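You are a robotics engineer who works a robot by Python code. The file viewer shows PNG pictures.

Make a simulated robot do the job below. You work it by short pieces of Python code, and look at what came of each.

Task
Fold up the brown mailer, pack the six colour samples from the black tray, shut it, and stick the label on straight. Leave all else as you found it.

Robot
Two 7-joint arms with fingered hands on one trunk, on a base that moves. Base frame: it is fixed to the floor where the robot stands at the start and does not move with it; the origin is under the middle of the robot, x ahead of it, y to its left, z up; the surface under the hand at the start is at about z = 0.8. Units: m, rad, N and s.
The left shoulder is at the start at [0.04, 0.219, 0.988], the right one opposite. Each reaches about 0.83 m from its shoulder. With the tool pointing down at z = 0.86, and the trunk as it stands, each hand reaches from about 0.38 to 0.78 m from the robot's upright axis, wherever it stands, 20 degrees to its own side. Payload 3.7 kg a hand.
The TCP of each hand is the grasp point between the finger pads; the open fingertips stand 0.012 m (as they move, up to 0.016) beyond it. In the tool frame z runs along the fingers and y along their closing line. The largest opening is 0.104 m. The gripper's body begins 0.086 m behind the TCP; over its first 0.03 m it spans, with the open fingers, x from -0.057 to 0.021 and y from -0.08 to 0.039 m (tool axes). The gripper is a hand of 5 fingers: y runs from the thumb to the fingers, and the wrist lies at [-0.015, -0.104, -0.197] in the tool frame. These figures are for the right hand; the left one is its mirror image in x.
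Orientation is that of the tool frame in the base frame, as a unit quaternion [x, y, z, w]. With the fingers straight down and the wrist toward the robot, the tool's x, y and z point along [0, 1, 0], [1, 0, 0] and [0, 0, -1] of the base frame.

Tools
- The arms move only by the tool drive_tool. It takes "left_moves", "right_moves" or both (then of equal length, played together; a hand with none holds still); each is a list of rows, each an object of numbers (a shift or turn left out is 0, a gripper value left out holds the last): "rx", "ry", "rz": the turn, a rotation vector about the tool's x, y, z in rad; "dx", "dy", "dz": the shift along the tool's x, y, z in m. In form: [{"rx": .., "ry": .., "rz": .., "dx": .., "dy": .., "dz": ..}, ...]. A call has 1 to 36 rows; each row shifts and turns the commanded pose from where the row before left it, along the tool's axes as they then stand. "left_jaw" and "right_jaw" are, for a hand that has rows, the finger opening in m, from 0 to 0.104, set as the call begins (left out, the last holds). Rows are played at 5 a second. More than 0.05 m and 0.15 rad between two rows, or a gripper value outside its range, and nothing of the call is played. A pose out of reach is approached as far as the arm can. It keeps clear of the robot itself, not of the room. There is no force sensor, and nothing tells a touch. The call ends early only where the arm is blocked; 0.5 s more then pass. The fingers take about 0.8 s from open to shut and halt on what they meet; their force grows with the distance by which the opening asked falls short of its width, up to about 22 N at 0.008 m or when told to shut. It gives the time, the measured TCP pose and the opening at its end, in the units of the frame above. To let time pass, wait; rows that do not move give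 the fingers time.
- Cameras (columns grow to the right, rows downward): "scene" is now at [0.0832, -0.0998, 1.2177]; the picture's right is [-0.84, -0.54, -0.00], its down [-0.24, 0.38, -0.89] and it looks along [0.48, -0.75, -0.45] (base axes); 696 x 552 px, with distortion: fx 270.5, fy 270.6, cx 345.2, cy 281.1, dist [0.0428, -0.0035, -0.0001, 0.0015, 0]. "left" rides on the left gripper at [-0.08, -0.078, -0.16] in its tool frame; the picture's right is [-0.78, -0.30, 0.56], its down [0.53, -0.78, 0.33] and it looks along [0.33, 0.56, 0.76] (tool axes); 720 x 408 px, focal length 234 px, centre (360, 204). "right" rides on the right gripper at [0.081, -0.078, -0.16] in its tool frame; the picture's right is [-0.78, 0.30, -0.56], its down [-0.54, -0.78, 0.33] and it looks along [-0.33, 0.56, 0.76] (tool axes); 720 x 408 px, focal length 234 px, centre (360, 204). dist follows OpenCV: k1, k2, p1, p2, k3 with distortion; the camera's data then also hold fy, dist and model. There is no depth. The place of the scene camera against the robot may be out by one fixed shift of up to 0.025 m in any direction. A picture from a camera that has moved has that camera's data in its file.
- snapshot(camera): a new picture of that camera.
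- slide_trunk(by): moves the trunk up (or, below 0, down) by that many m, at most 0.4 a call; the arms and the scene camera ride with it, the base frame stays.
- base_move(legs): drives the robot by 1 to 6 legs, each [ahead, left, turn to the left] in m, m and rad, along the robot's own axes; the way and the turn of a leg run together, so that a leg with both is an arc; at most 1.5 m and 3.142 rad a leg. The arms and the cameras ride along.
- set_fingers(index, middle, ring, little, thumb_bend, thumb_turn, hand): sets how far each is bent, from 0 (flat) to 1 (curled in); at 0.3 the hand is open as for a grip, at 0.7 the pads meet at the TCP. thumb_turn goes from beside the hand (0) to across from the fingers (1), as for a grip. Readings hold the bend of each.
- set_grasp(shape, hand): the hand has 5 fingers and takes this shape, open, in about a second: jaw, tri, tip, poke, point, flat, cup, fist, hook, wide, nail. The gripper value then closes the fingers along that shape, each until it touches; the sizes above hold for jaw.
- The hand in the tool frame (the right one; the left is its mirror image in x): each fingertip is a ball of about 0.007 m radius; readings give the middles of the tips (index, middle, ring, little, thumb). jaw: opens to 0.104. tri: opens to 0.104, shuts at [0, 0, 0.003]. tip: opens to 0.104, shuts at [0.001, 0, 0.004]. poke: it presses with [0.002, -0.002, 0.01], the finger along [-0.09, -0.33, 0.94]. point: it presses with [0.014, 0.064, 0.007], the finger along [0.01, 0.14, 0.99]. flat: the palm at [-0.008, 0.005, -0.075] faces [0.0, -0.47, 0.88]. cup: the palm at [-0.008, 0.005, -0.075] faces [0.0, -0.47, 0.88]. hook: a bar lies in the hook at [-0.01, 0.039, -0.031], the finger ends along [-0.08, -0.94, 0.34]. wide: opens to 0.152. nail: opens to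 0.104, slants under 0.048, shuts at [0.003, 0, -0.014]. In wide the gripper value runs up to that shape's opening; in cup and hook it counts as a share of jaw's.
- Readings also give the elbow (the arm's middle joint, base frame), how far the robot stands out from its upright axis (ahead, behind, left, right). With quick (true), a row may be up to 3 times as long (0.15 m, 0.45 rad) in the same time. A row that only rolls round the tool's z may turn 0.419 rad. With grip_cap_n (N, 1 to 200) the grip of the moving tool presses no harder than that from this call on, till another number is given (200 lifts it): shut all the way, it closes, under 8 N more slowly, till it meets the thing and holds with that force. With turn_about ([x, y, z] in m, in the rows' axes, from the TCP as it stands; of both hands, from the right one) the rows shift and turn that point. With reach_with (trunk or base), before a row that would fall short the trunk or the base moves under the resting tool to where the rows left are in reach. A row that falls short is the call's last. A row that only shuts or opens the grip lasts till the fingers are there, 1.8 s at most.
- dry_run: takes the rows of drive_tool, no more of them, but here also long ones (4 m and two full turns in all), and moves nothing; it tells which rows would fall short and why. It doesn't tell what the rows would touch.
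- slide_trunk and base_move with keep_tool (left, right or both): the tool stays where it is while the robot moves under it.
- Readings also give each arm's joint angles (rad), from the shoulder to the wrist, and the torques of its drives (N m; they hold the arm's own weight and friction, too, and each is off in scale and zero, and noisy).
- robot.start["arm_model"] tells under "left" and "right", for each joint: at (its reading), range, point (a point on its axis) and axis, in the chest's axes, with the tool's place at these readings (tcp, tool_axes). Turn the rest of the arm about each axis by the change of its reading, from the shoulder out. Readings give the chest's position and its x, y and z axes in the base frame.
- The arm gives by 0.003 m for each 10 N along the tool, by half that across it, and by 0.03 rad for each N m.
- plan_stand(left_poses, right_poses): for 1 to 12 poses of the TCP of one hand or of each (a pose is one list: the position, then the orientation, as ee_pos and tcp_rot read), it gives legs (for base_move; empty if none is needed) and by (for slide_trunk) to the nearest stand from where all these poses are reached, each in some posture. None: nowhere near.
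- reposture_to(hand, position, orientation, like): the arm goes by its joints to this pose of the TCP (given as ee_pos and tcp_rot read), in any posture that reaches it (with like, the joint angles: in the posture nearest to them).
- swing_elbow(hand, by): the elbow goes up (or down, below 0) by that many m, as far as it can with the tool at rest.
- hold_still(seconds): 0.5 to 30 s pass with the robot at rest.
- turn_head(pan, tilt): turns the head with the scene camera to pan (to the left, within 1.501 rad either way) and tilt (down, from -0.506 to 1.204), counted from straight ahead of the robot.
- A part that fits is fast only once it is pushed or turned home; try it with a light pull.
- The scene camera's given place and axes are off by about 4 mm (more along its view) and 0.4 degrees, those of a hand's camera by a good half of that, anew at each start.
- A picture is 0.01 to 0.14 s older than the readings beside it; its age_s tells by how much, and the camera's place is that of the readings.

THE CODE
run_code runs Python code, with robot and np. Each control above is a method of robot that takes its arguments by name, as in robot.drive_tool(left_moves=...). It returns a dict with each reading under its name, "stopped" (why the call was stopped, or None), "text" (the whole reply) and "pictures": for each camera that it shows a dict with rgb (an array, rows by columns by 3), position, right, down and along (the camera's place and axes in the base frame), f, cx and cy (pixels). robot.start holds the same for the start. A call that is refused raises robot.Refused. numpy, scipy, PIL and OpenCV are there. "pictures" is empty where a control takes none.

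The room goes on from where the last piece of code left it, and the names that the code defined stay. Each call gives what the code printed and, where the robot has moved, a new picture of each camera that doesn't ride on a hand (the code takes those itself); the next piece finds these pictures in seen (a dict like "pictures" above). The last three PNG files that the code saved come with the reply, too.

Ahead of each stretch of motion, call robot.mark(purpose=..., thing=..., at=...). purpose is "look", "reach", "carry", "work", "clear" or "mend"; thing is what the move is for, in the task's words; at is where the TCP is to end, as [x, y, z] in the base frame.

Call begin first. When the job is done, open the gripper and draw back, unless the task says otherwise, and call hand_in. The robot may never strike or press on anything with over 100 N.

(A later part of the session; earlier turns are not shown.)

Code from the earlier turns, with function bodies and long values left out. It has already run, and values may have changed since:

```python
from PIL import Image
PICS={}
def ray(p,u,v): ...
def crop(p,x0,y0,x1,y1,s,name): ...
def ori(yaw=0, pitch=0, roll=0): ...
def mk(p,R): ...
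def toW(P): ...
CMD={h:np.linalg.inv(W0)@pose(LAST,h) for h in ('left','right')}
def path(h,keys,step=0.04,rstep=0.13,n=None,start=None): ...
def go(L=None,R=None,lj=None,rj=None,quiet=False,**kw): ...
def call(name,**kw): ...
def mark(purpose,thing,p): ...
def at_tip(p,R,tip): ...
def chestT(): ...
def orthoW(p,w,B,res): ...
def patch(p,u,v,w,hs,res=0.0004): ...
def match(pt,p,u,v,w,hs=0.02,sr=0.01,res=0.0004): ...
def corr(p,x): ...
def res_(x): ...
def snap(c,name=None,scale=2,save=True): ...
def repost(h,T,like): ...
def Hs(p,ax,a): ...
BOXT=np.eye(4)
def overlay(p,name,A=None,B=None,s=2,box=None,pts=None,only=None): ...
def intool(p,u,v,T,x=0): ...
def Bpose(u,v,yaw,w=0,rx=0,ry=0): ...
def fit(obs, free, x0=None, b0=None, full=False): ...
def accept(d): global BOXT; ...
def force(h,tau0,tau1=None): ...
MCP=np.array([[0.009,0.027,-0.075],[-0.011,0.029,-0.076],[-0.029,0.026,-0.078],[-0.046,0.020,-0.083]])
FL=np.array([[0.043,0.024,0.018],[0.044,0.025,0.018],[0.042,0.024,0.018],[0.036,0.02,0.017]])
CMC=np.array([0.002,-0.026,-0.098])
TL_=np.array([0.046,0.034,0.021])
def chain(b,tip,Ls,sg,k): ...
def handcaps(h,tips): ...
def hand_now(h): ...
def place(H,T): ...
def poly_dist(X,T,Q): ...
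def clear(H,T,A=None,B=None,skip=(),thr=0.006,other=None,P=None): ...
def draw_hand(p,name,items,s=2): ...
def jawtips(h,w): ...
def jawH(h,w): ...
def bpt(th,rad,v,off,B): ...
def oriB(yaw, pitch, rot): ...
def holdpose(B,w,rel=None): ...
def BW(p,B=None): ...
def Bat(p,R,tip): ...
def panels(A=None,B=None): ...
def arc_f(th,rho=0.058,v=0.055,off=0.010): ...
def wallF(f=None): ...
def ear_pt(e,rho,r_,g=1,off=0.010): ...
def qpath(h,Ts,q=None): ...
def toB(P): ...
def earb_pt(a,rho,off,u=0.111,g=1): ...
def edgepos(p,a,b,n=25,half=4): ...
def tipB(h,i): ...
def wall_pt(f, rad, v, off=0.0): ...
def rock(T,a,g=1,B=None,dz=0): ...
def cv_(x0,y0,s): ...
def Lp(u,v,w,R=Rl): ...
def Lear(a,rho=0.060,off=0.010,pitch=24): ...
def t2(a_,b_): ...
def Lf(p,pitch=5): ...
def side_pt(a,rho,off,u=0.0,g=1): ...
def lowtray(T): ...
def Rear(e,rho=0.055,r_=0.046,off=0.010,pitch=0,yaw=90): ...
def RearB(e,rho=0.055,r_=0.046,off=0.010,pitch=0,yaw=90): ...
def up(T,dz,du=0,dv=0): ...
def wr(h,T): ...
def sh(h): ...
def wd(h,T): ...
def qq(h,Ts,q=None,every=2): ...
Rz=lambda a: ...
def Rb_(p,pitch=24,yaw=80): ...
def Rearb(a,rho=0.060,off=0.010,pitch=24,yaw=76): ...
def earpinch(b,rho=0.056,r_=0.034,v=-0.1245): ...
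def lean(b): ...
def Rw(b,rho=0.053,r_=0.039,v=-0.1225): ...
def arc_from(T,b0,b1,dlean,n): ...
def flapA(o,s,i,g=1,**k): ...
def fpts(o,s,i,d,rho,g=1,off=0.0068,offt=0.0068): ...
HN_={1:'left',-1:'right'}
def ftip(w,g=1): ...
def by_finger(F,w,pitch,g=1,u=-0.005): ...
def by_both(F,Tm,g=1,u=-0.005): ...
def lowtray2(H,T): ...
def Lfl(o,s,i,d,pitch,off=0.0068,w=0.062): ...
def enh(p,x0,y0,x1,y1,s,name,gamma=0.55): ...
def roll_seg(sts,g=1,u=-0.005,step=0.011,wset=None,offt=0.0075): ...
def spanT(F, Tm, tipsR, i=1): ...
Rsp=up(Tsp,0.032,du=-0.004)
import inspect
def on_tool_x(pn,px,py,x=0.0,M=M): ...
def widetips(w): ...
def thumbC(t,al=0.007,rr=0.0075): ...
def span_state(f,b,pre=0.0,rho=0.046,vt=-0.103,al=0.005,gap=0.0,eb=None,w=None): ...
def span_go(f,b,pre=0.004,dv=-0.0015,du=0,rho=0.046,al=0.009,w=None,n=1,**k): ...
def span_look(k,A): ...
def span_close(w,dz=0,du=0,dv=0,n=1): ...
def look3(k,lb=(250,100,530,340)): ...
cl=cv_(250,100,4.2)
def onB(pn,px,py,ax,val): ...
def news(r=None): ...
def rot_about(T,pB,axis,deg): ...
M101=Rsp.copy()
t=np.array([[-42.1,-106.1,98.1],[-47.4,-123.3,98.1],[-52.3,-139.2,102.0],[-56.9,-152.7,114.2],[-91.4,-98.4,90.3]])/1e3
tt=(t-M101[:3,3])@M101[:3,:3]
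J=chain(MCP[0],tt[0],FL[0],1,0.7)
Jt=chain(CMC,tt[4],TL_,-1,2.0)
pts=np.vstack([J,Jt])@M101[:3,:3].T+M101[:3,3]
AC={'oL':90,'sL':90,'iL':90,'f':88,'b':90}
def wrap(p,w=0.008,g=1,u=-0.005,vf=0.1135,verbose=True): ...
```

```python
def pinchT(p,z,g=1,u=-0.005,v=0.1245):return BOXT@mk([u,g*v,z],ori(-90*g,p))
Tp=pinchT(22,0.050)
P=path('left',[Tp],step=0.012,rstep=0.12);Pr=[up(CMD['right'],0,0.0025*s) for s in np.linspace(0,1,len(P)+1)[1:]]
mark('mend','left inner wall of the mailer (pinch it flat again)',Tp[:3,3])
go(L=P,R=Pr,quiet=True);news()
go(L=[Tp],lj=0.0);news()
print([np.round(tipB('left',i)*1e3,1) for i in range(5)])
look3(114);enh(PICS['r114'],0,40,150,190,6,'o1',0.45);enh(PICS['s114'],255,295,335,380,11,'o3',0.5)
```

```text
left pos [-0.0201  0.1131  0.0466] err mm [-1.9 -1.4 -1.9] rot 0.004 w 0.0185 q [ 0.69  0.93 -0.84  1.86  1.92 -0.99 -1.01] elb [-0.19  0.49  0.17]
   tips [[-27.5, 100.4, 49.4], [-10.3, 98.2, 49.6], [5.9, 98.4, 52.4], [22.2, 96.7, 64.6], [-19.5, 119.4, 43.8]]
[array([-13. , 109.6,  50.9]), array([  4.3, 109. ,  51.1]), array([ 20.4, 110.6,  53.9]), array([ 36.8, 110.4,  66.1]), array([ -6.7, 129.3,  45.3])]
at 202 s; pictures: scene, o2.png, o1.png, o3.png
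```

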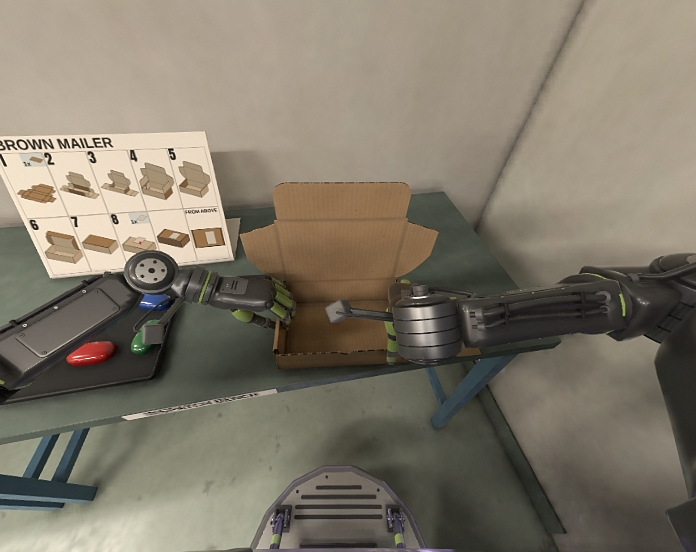

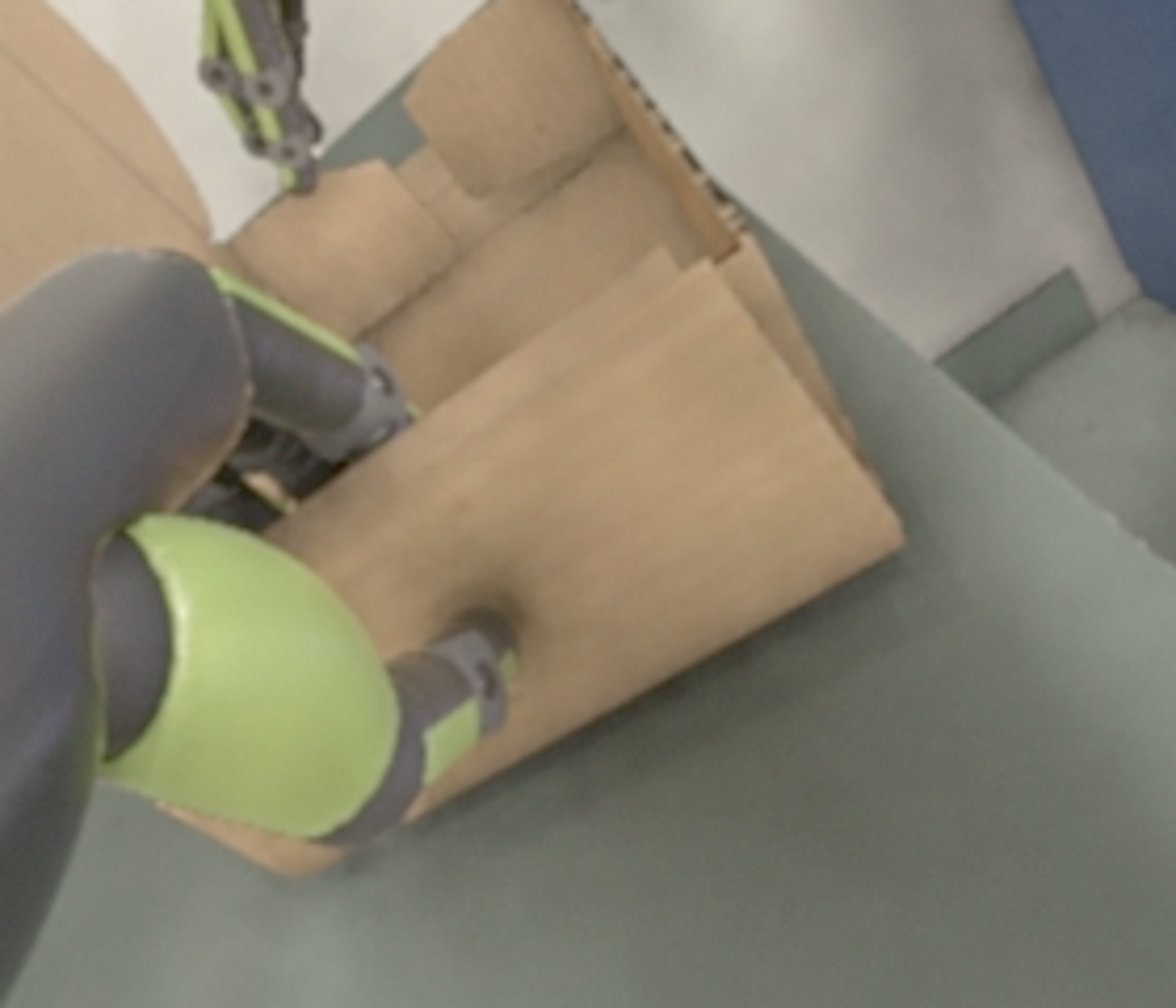

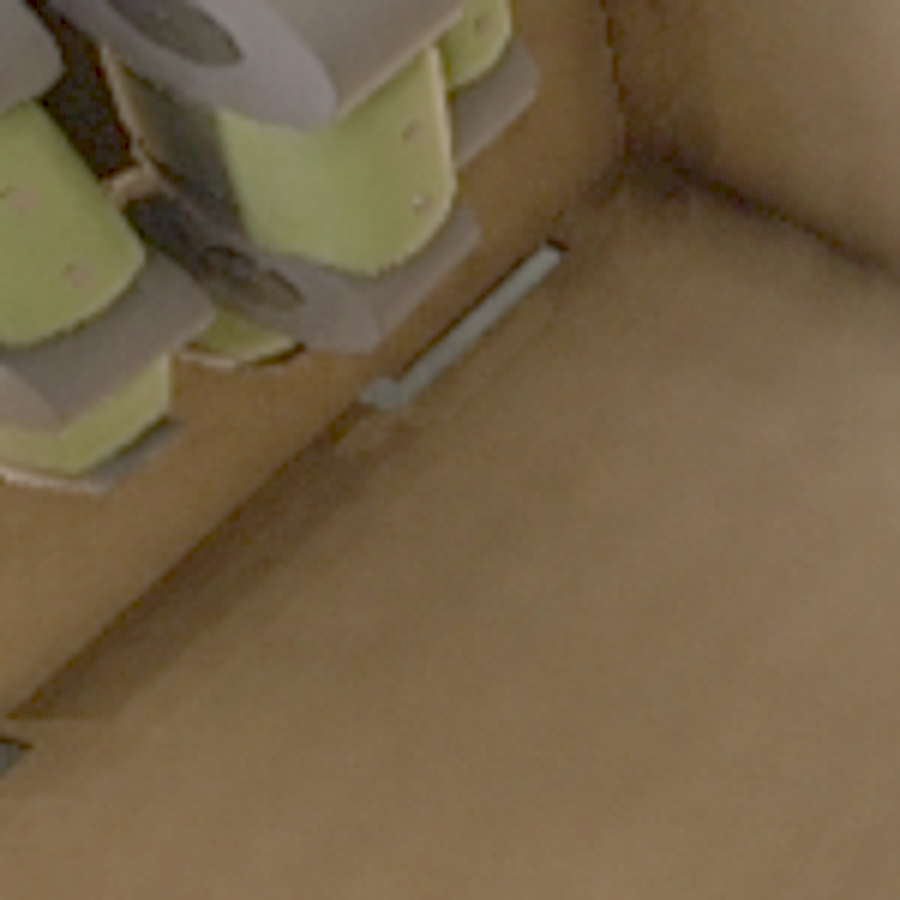

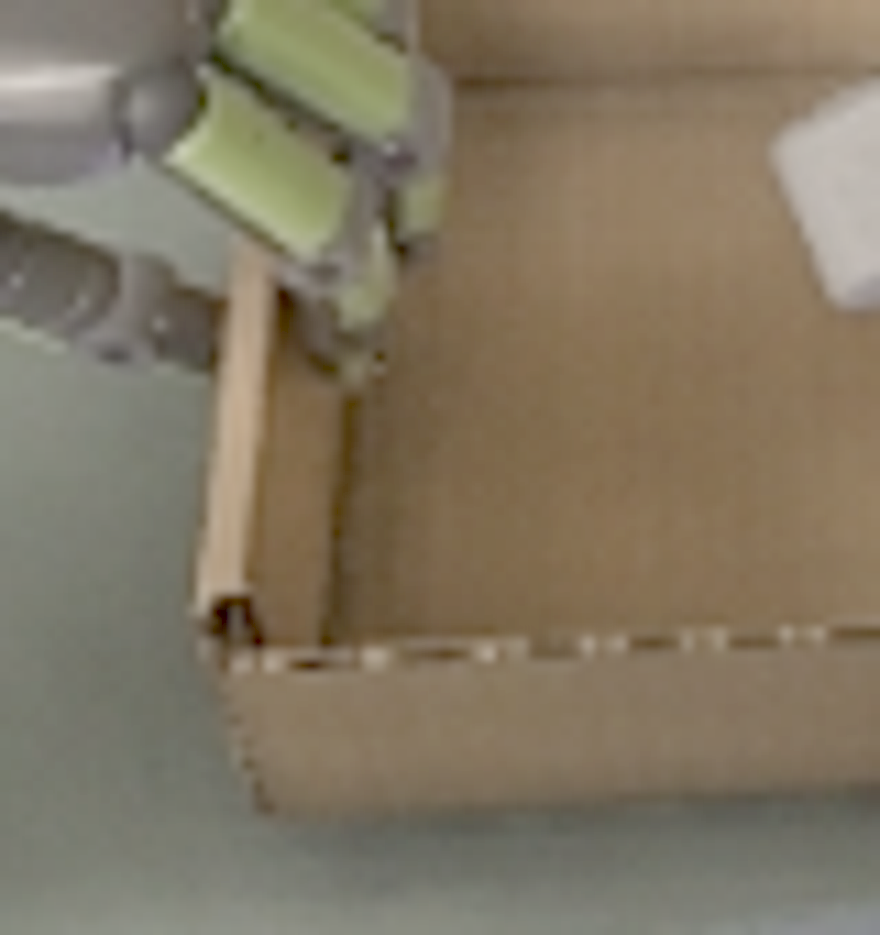

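```python
def rollT(T0,pB,dp,dz,g=1):return up(rot_about(T0,pB,[1,0,0],g*dp),dz)
Tp0=CMD['left'].copy();PB=[0,0.1195,0.047]
mark('work','left inner wall of the mailer (press its tabs home)',up(Tp0,-0.008)[:3,3])
go(L=path('left',[rollT(Tp0,PB,3,-0.009),rollT(Tp0,PB,16,-0.014)],step=0.007,rstep=0.1));news()
print([np.round(tipB('left',i)*1e3,1) for i in range(5)])
look3(115);enh(PICS['r115'],0,40,150,190,6,'o1',0.45);enh(PICS['s115'],255,295,335,380,11,'o3',0.5)
```

```text
left pos [-0.0191  0.1129  0.0404] err mm [-0.8 -0.5  4.6] rot 0.017 w 0.0129 q [ 0.87  0.87 -0.98  1.92  1.63 -1.11 -0.71] elb [-0.16  0.48  0.19]
   tips [[-26.5, 103.6, 39.6], [-9.0, 101.3, 39.3], [7.7, 99.2, 43.1], [22.0, 97.2, 54.9], [-19.9, 120.6, 38.0]]
[array([-12.3, 113. ,  41.1]), array([  5.3, 112.2,  40.8]), array([ 22.2, 111.7,  44.6]), array([ 36.6, 110.9,  56.4]), array([ -7.2, 130.4,  39.5])]
at 203 s; pictures: scene, o2.png, o1.png, o3.png
```

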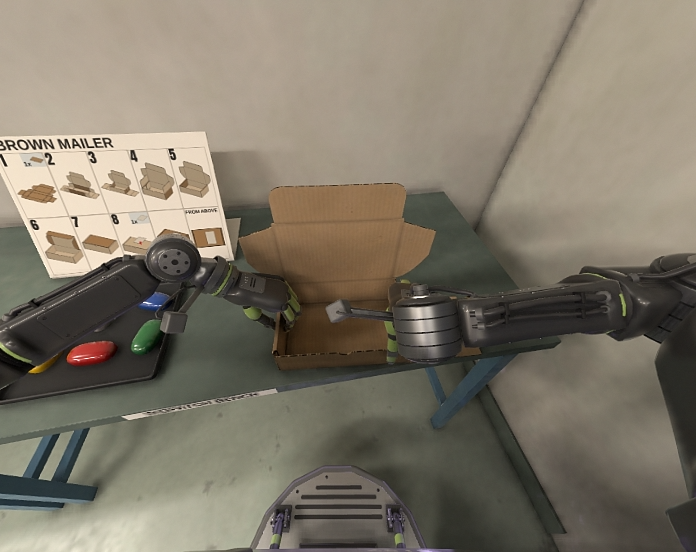

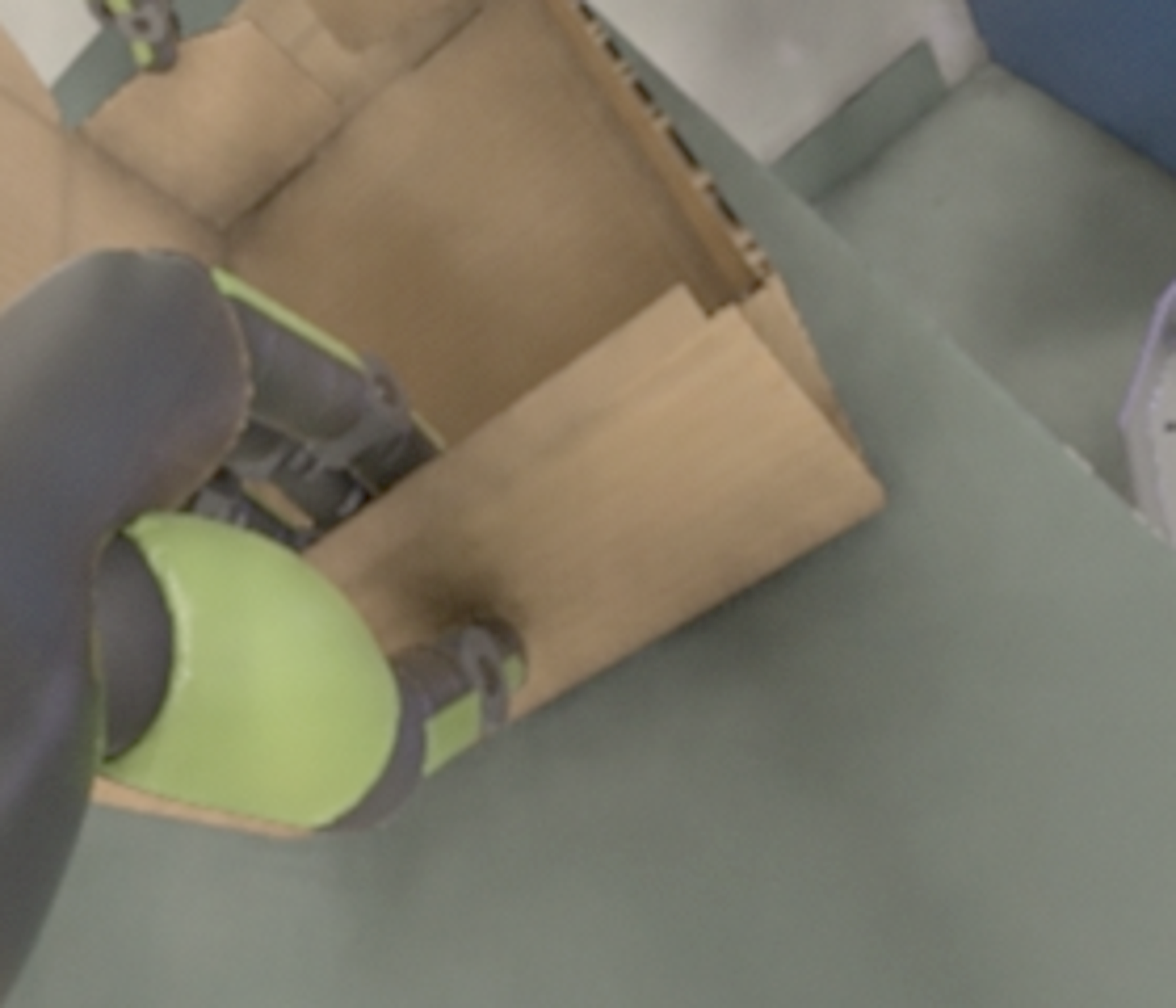

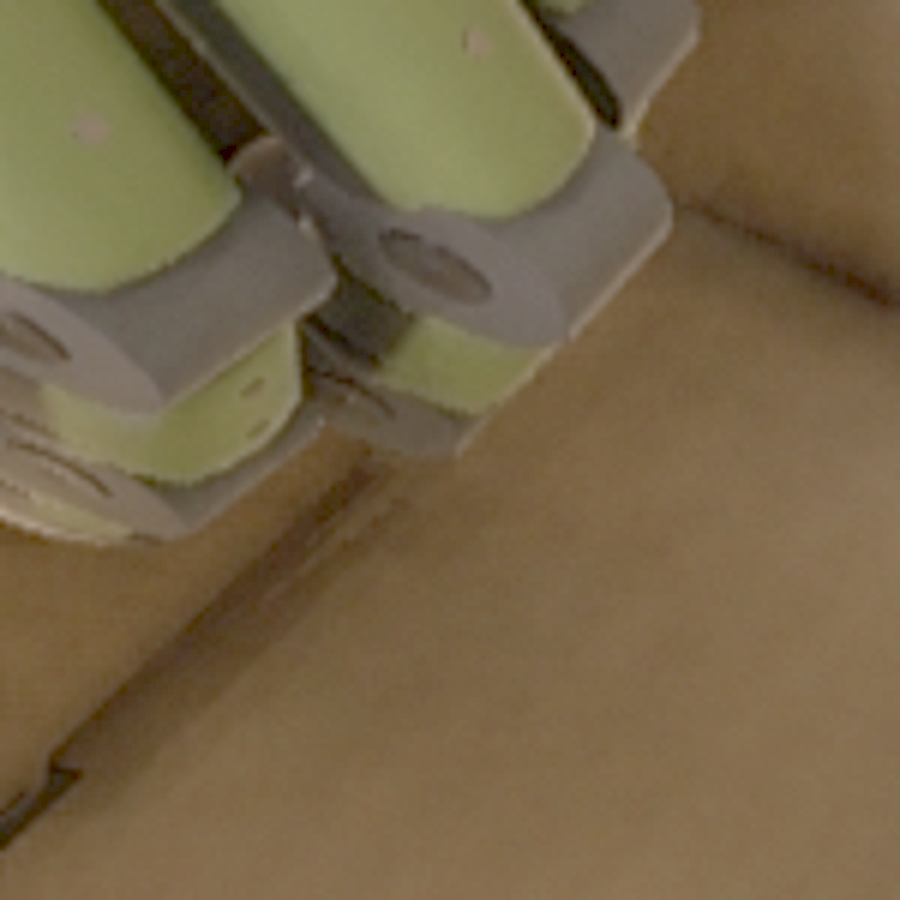

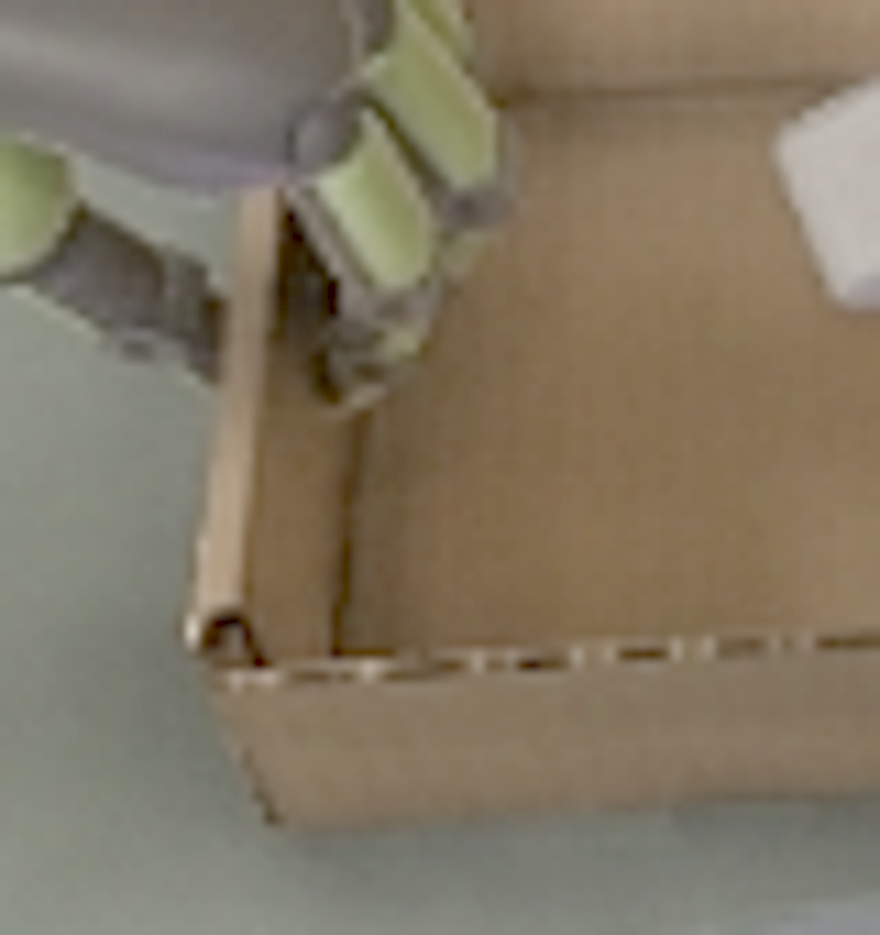

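```python
def zoom(pn,box,s,name,lo=None,hi=None):
    im=np.array(crop(PICS[pn],*box,s,name)).astype(float);lo=np.percentile(im,0.5) if lo is None else lo;hi=np.percentile(im,99.5) if hi is None else hi
    Image.fromarray((np.clip((im-lo)/(hi-lo),0,1)**0.7*255).astype(np.uint8)).save(name+'.png')
zoom('r115',(0,140,50,190),16,'o1');zoom('r114',(0,140,50,190),16,'o2');zoom('r114',(50,60,110,120),14,'o3')
```

```text
at 203 s; pictures: o1.png, o2.png, o3.png
```

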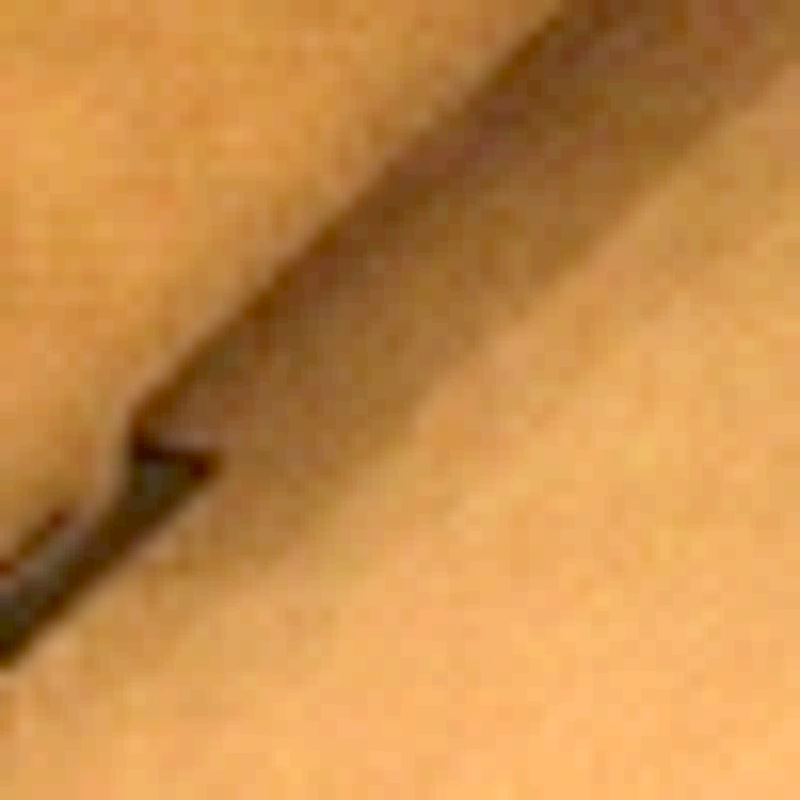

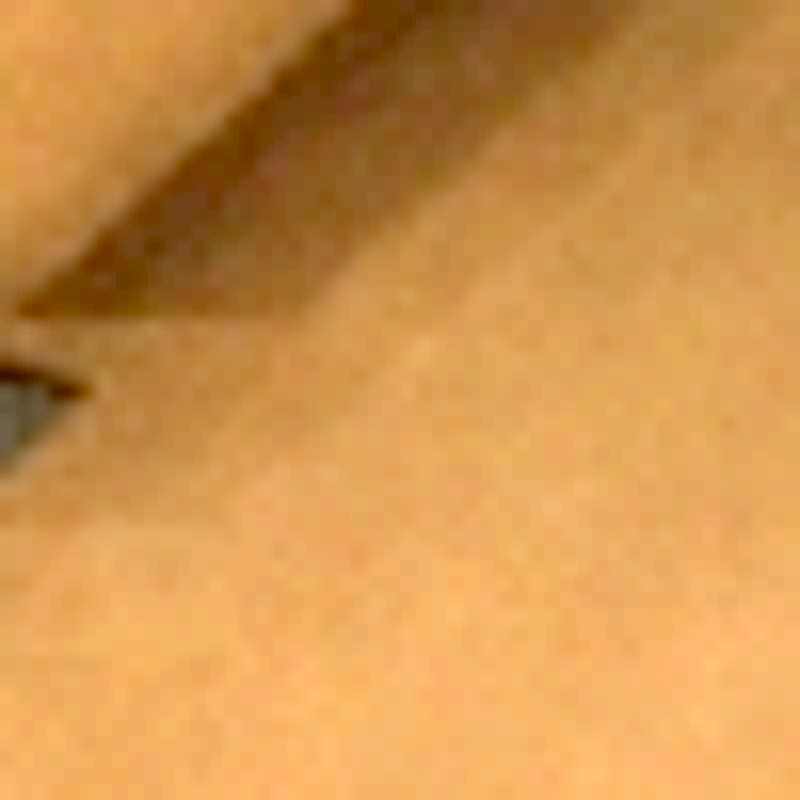

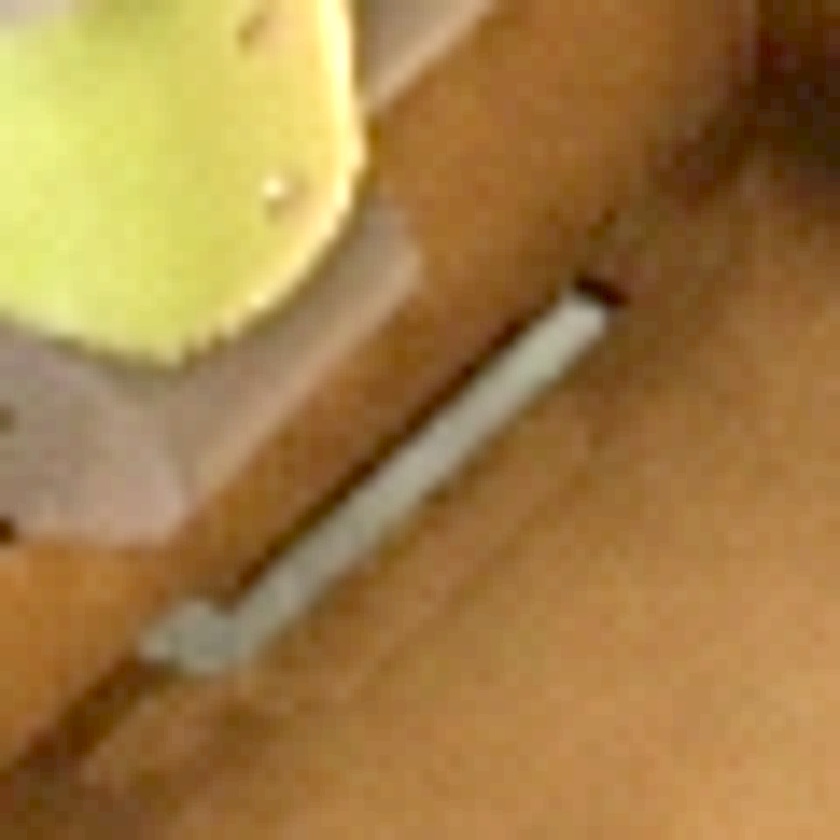

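```python
c=cv_(0,140,16)
for n,p in (('edge',(135,420)),('edge',(560,5)),('dark',(60,520)),('tip',(100,525)),('tip',(5,605)),('near',(220,465)),('near',(3,662))):print('115',n,onB('r115',*c(*p),2,0.003).round(4))
for n,p in (('edge',(20,315)),('edge',(345,5)),('near',(95,390))):print('114',n,onB('r114',*c(*p),2,0.003).round(4))
c=cv_(50,60,14)
for n,p in (('edge',(190,600)),('edge',(10,760)),('dark',(235,605)),('dark',(520,325)),('tip',(245,620)),('near',(235,675)),('near',(620,305)),('far',(145,645))):print('114b',n,onB('r114',*c(*p),2,0.003).round(4))
print(np.linalg.inv(BOXT)@np.r_[toW(PICS['r115']['position']),1])
zoom('r104',(305,185,355,305),8,'o1')
zoom('r113',(20,130,120,230),9,'o2')
```

```text
115 edge [-0.0235  0.1173  0.003 ]
115 edge [-0.0014  0.1179  0.003 ]
115 dark [-0.028   0.1166  0.003 ]
115 tip [-0.0278  0.1157  0.003 ]
115 tip [-0.0318  0.1158  0.003 ]
115 near [-0.0243  0.1146  0.003 ]
115 near [-0.0339  0.1147  0.003 ]
114 edge [-0.0202  0.1213  0.003 ]
114 edge [-0.0039  0.1219  0.003 ]
114 near [-0.0223  0.1183  0.003 ]
114b edge [0.0345 0.1222 0.003 ]
114b edge [0.0217 0.1221 0.003 ]
114b dark [0.0352 0.1209 0.003 ]
114b dark [0.0595 0.1218 0.003 ]
114b tip [0.0346 0.1202 0.003 ]
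114b near [0.0312 0.1189 0.003 ]
114b near [0.0636 0.1197 0.003 ]
114b far [0.0309 0.1221 0.003 ]
[-0.1035 -0.0007  0.2233  1.    ]
at 203 s; pictures: o1.png, o2.png
```

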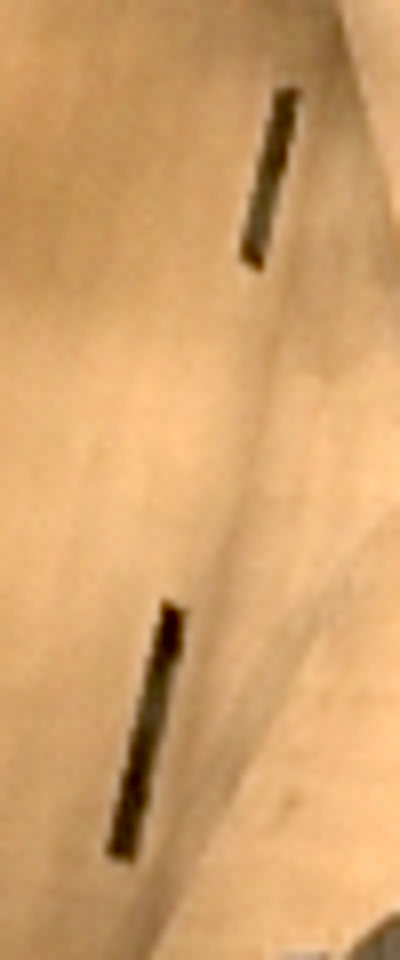

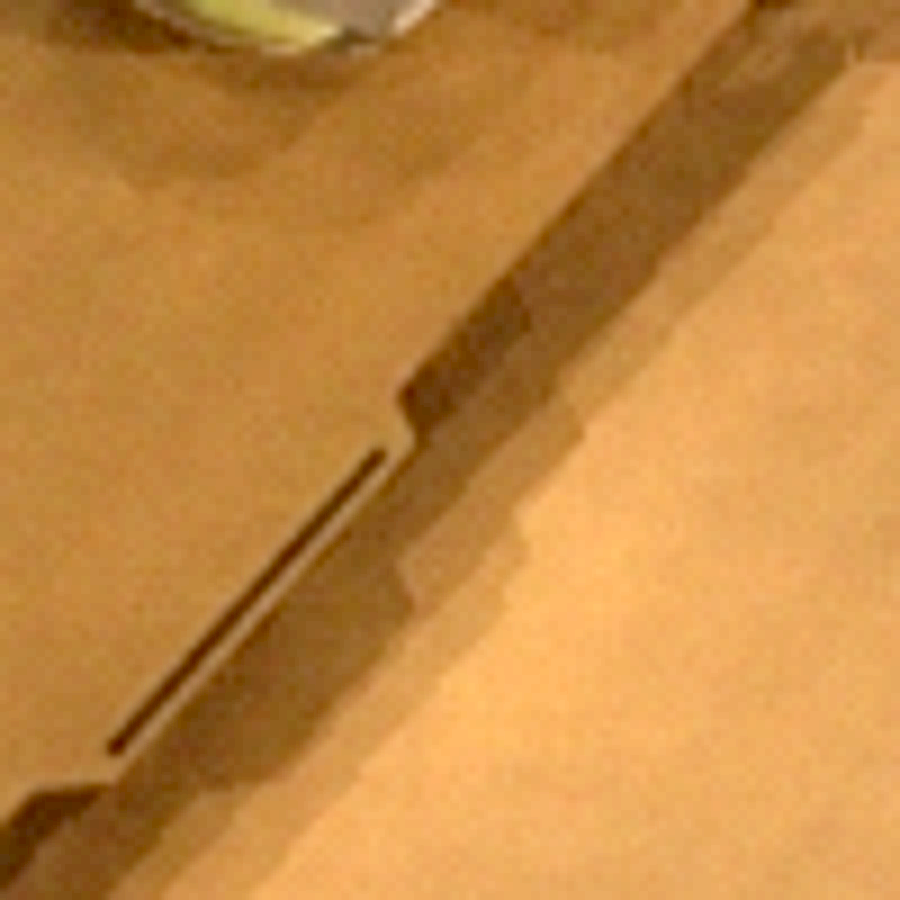

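```python
print([k for k in PICS][-60:])
zoom('r102',(340,290,430,360),12,'o1')
zoom('r100',(110,230,340,408),5,'o2')
zoom('l114',(390,140,450,190),16,'o3')
```

```text
['r53', 's54', 'l54', 'r54', 's55', 'l55', 'r55', 's56', 'l56', 'r56', 's57', 'l57', 'r57', 's58', 'l58', 'r58', 's59', 'l59', 'r59', 's100', 'l100', 'r100', 's101', 'l101', 'r101', 'r102', 'l102', 'r103', 'l103', 'r104', 'l104', 'r105', 'l105', 'r106', 'l106', 'r107', 'l107', 'r108', 'l108', 'r109', 'l109', 's109', 'l110', 'r110', 's110', 'l111', 'r111', 's111', 'l112', 'r112', 's112', 'l113', 'r113', 's113', 'l114', 'r114', 's114', 'l115', 'r115', 's115']
at 203 s; pictures: o1.png, o2.png, o3.png
```

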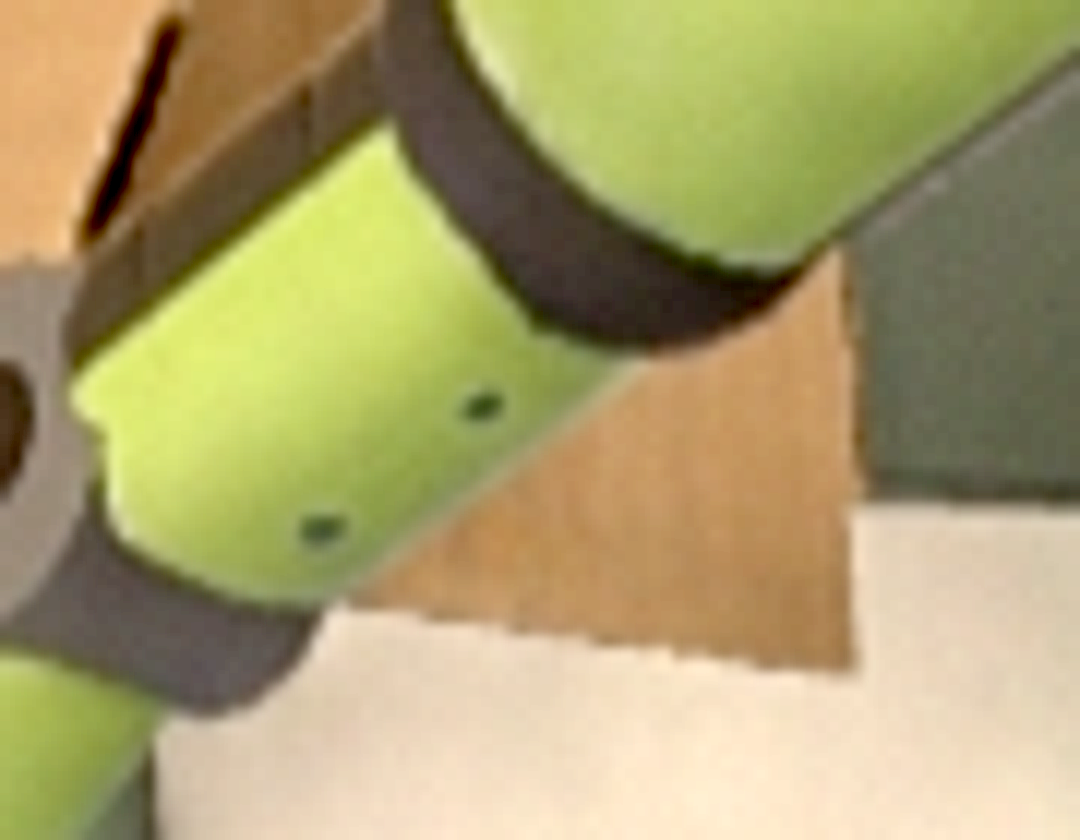

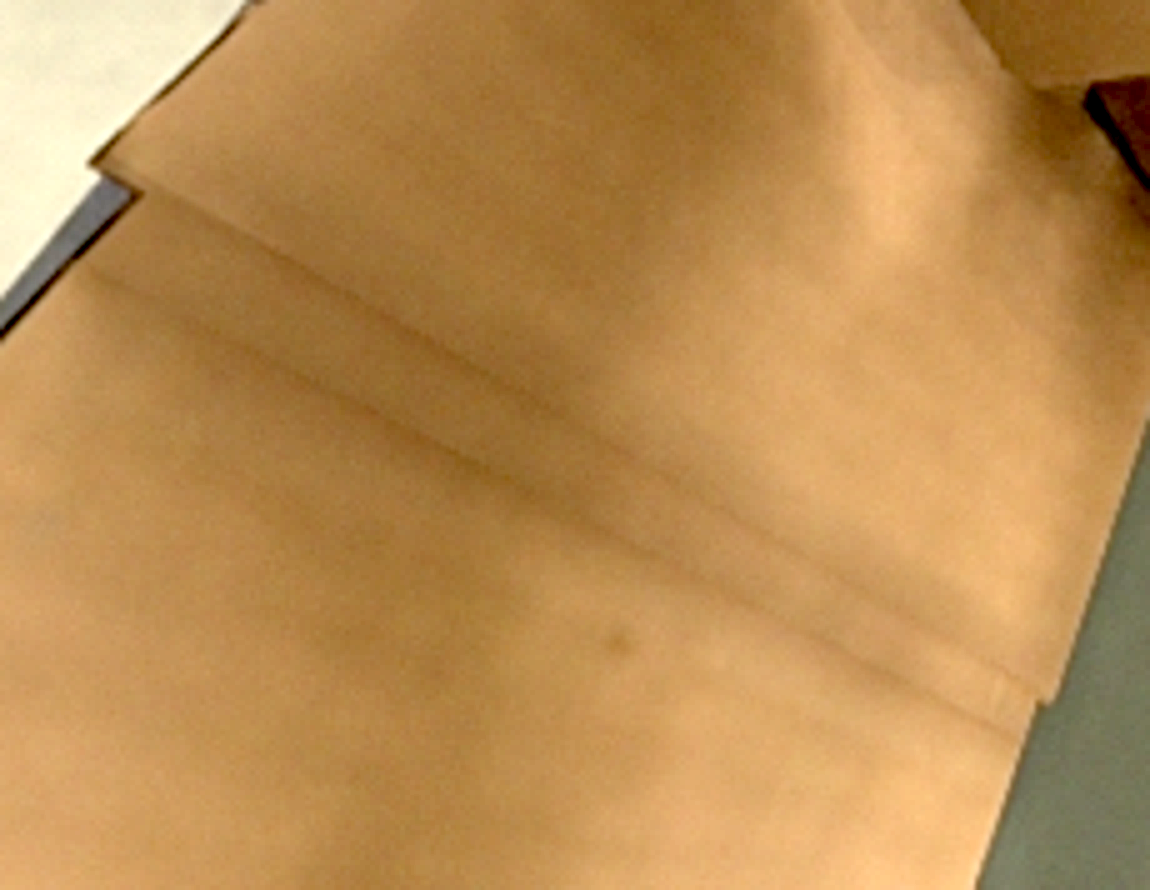

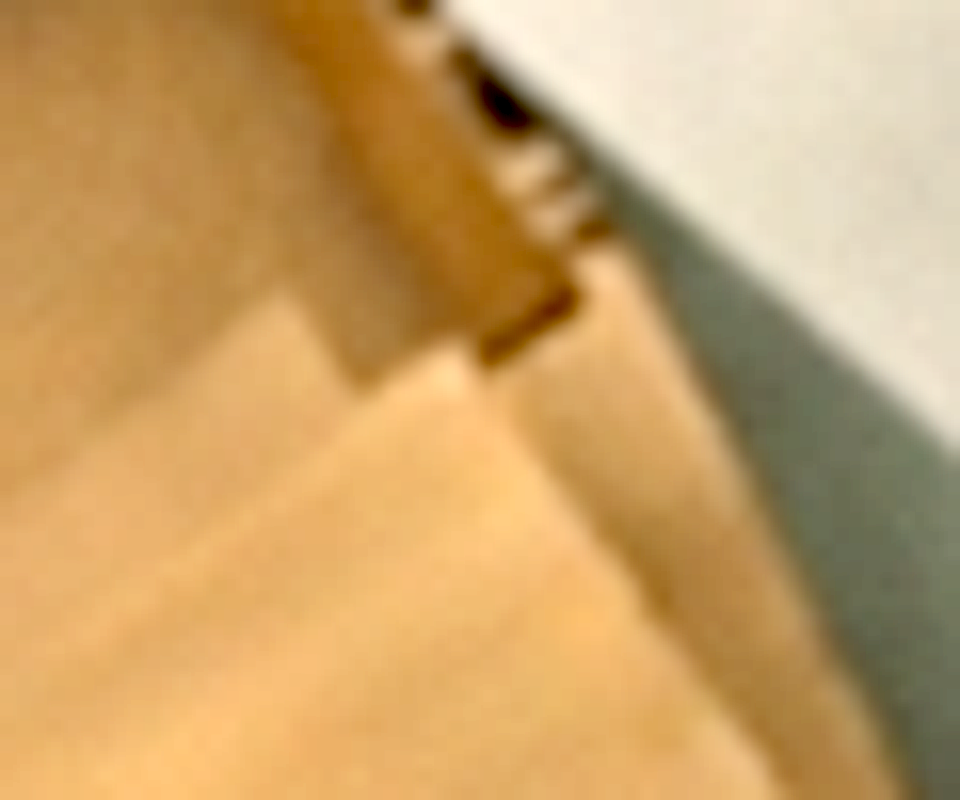

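```python
def onW(pn,px,py,w):
    o,dd=ray(PICS[pn],*(np.array([px,py])/2-0.25));o2=toW(o);d2=toW(o+dd)-o2;return o2+d2*(w-o2[2])/d2[2]
B101=Bpose(-0.0268,0.0067,-6.83,-0.0015);Bi=np.linalg.inv(B101)
c=cv_(110,230,5)
for n,p in (('c1',c(140,192)),('c1',c(1040,705)),('corner',c(92,162)),('corner',c(1055,702)),('c2',c(80,262)),('c2',c(1020,745)),('base',(500,308)),('base',(697,568))):print('r100',n,(Bi@np.r_[onW('r100',*p,0.0015),1])[:3].round(4))
c=cv_(280,140,5)
for n,p in (('corner',c(412,1015)),('notch',c(414,997)),('tip',c(655,1030)),('tab',c(657,880)),('slot',c(112,830)),('slot',c(141,677)),('c2',c(443,900))):print('r101',n,(Bi@np.r_[onW('r101',*p,0.0015),1])[:3].round(4))
c=cv_(340,290,12)
for n,p in (('tip',c(856,670)),('edge',c(852,530)),('tab',c(866,470)),('tab',c(853,290)),('edge',c(838,255))):print('r102',n,(Bi@np.r_[onW('r102',*p,0.0015),1])[:3].round(4))
c=cv_(390,140,16)
for n,p in (('notch',(360,385)),('spine',(285,295)),('corner',(455,345))):
    print(n,[onB('l114',*c(*p),1,v).round(4) for v in (0.124,0.118,0.115)])
print(onB('l114',*cl(905,540),1,0.1245),np.linalg.inv(BOXT)@np.r_[toW(PICS['l114']['position']),1])
```

```text
r100 c1 [-0.074  -0.1998  0.003 ]
r100 c1 [ 0.0806 -0.2     0.003 ]
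r100 corner [-0.0781 -0.1996  0.003 ]
r100 corner [ 0.0847 -0.1986  0.003 ]
r100 c2 [-0.0734 -0.2056  0.003 ]
r100 c2 [ 0.0789 -0.2057  0.003 ]
r100 base [-0.0758 -0.1218  0.003 ]
r100 base [ 0.081 -0.124  0.003]
r101 corner [-0.0805 -0.1996  0.003 ]
r101 notch [-0.0769 -0.1999  0.003 ]
r101 tip [-0.0737 -0.2769  0.003 ]
r101 tab [-0.0375 -0.2814  0.003 ]
r101 slot [-0.0579 -0.1209  0.003 ]
r101 slot [-0.0258 -0.1204  0.003 ]
r101 c2 [-0.0557 -0.2071  0.003 ]
r102 tip [-0.0733 -0.2778  0.003 ]
r102 edge [-0.06   -0.2786  0.003 ]
r102 tab [-0.0536 -0.2814  0.003 ]
r102 tab [-0.035  -0.2812  0.003 ]
r102 edge [-0.0317 -0.2791  0.003 ]
notch [array([-0.0765,  0.124 ,  0.0872]), array([-0.076 ,  0.118 ,  0.0836]), array([-0.0758,  0.115 ,  0.0818])]
spine [array([-0.0763,  0.124 ,  0.0925]), array([-0.0758,  0.118 ,  0.0891]), array([-0.0756,  0.115 ,  0.0874])]
corner [array([-0.0803,  0.124 ,  0.0862]), array([-0.08  ,  0.118 ,  0.0826]), array([-0.0798,  0.115 ,  0.0807])]
[-0.0791  0.1245  0.0115] [-0.0866  0.2537  0.1658  1.    ]
at 203 s; pictures: none, as the robot has not moved
```

```python
HS=0.0062;HI=0.0725
go(L=path('left',[rollT(Tp0,PB,36,-0.019)],step=0.007,rstep=0.09));news()
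print([np.round(tipB('left',i)*1e3,1) for i in range(5)])
look3(116);zoom('r116',(0,140,50,190),16,'o1');enh(PICS['s116'],255,295,335,380,11,'o3',0.5)
```

```text
left pos [-0.0185  0.1101  0.038 ] err mm [-0.1 -1.6  6.1] rot 0.02 w 0.013 q [ 1.08  0.72 -1.15  1.92  1.41 -1.38 -0.42] elb [-0.11  0.43  0.21]
   tips [[-24.1, 102.0, 33.2], [-8.5, 100.6, 36.0], [7.6, 99.5, 37.2], [22.7, 92.1, 47.0], [-17.4, 120.2, 38.0]]
[array([ -9.7, 111.6,  34.7]), array([  5.9, 111.6,  37.5]), array([ 22. , 111.9,  38.7]), array([ 37.7, 105.9,  48.5]), array([ -4.7, 130.3,  39.5])]
at 204 s; pictures: scene, o2.png, o1.png, o3.png
```

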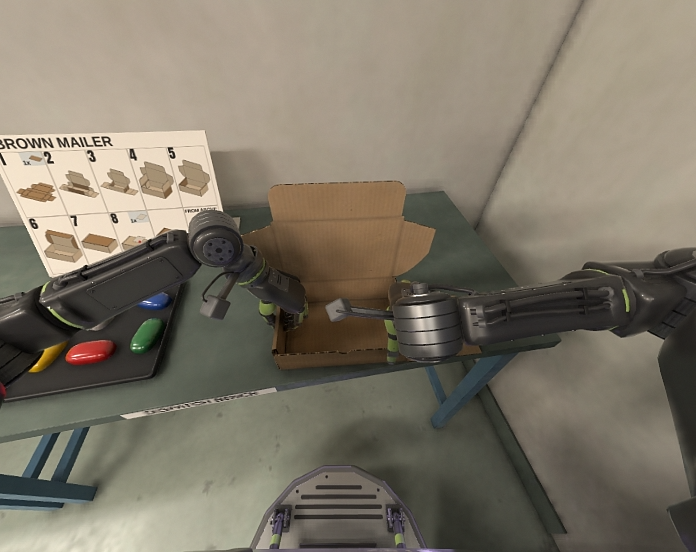

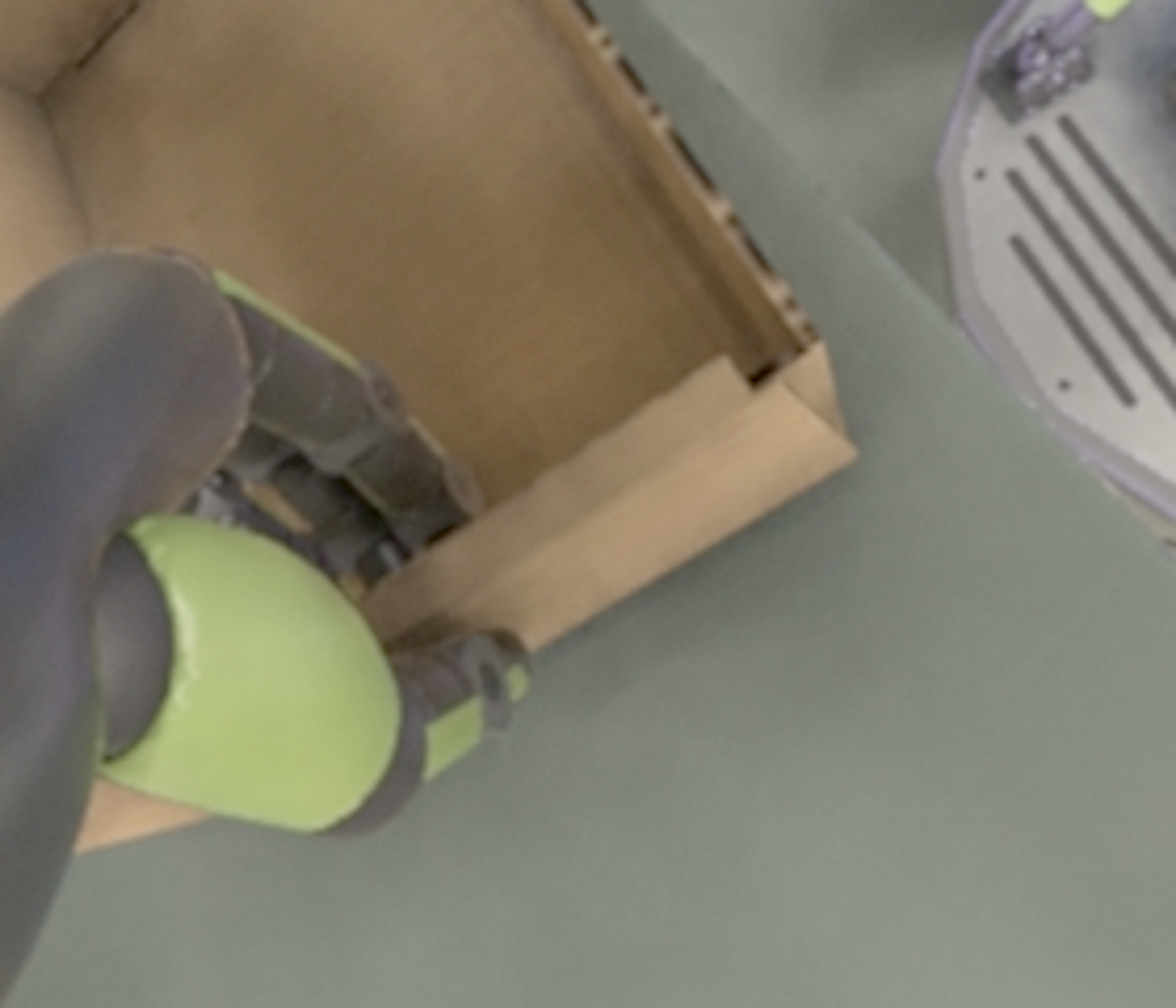

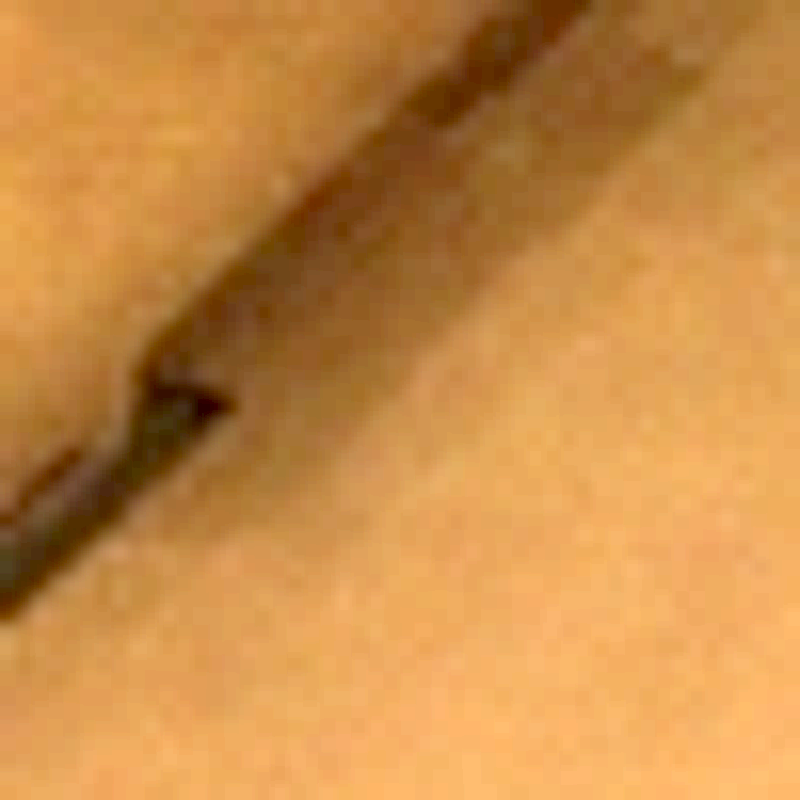

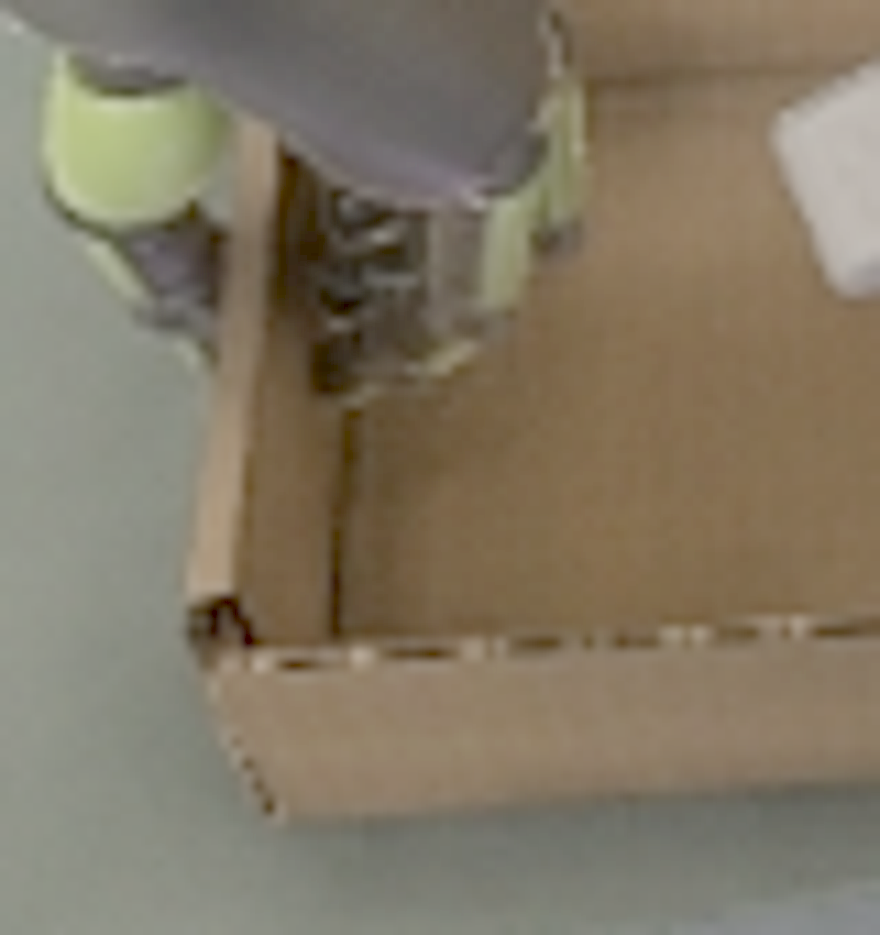

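```python
def tabz(k,name):
    snap('right','r%d'%k,save=False);zoom('r%d'%k,(0,140,50,190),16,name)
go(L=[up(CMD['left'],-0.001),up(CMD['left'],-0.002)],grip_cap_n=11);news();tabz(117,'o1')
go(L=[up(CMD['left'],-0.001),up(CMD['left'],-0.002)],grip_cap_n=6);news();tabz(118,'o2')
print([np.round(tipB('left',i)*1e3,1) for i in range(5)])
snap('scene','s118',save=False);enh(PICS['s118'],255,295,335,380,11,'o3',0.5)
```

```text
left pos [-0.0185  0.1106  0.0337] err mm [-0.1 -1.2  3.8] rot 0.016 w 0.0141 q [ 1.07  0.72 -1.15  1.92  1.4  -1.38 -0.42] elb [-0.11  0.43  0.2 ]
   tips [[-25.7, 100.8, 29.4], [-7.6, 99.5, 30.6], [8.8, 98.2, 32.2], [22.1, 93.6, 43.0], [-17.4, 120.7, 33.8]]
left pos [-0.0189  0.109   0.0291] err mm [-0.4 -2.7  1.2] rot 0.015 w 0.0137 q [ 1.06  0.72 -1.16  1.92  1.4  -1.37 -0.43] elb [-0.12  0.43  0.2 ]
   tips [[-26.4, 98.8, 23.3], [-9.6, 96.7, 24.9], [8.5, 96.7, 27.6], [21.8, 92.0, 38.4], [-17.3, 120.0, 29.4]]
[array([-11.8, 108.1,  24.8]), array([  5.2, 107.6,  26.4]), array([ 23.2, 109.2,  29.1]), array([ 36.8, 105.7,  39.9]), array([ -4.5, 130.1,  30.9])]
at 206 s; pictures: scene, o1.png, o2.png, o3.png
```

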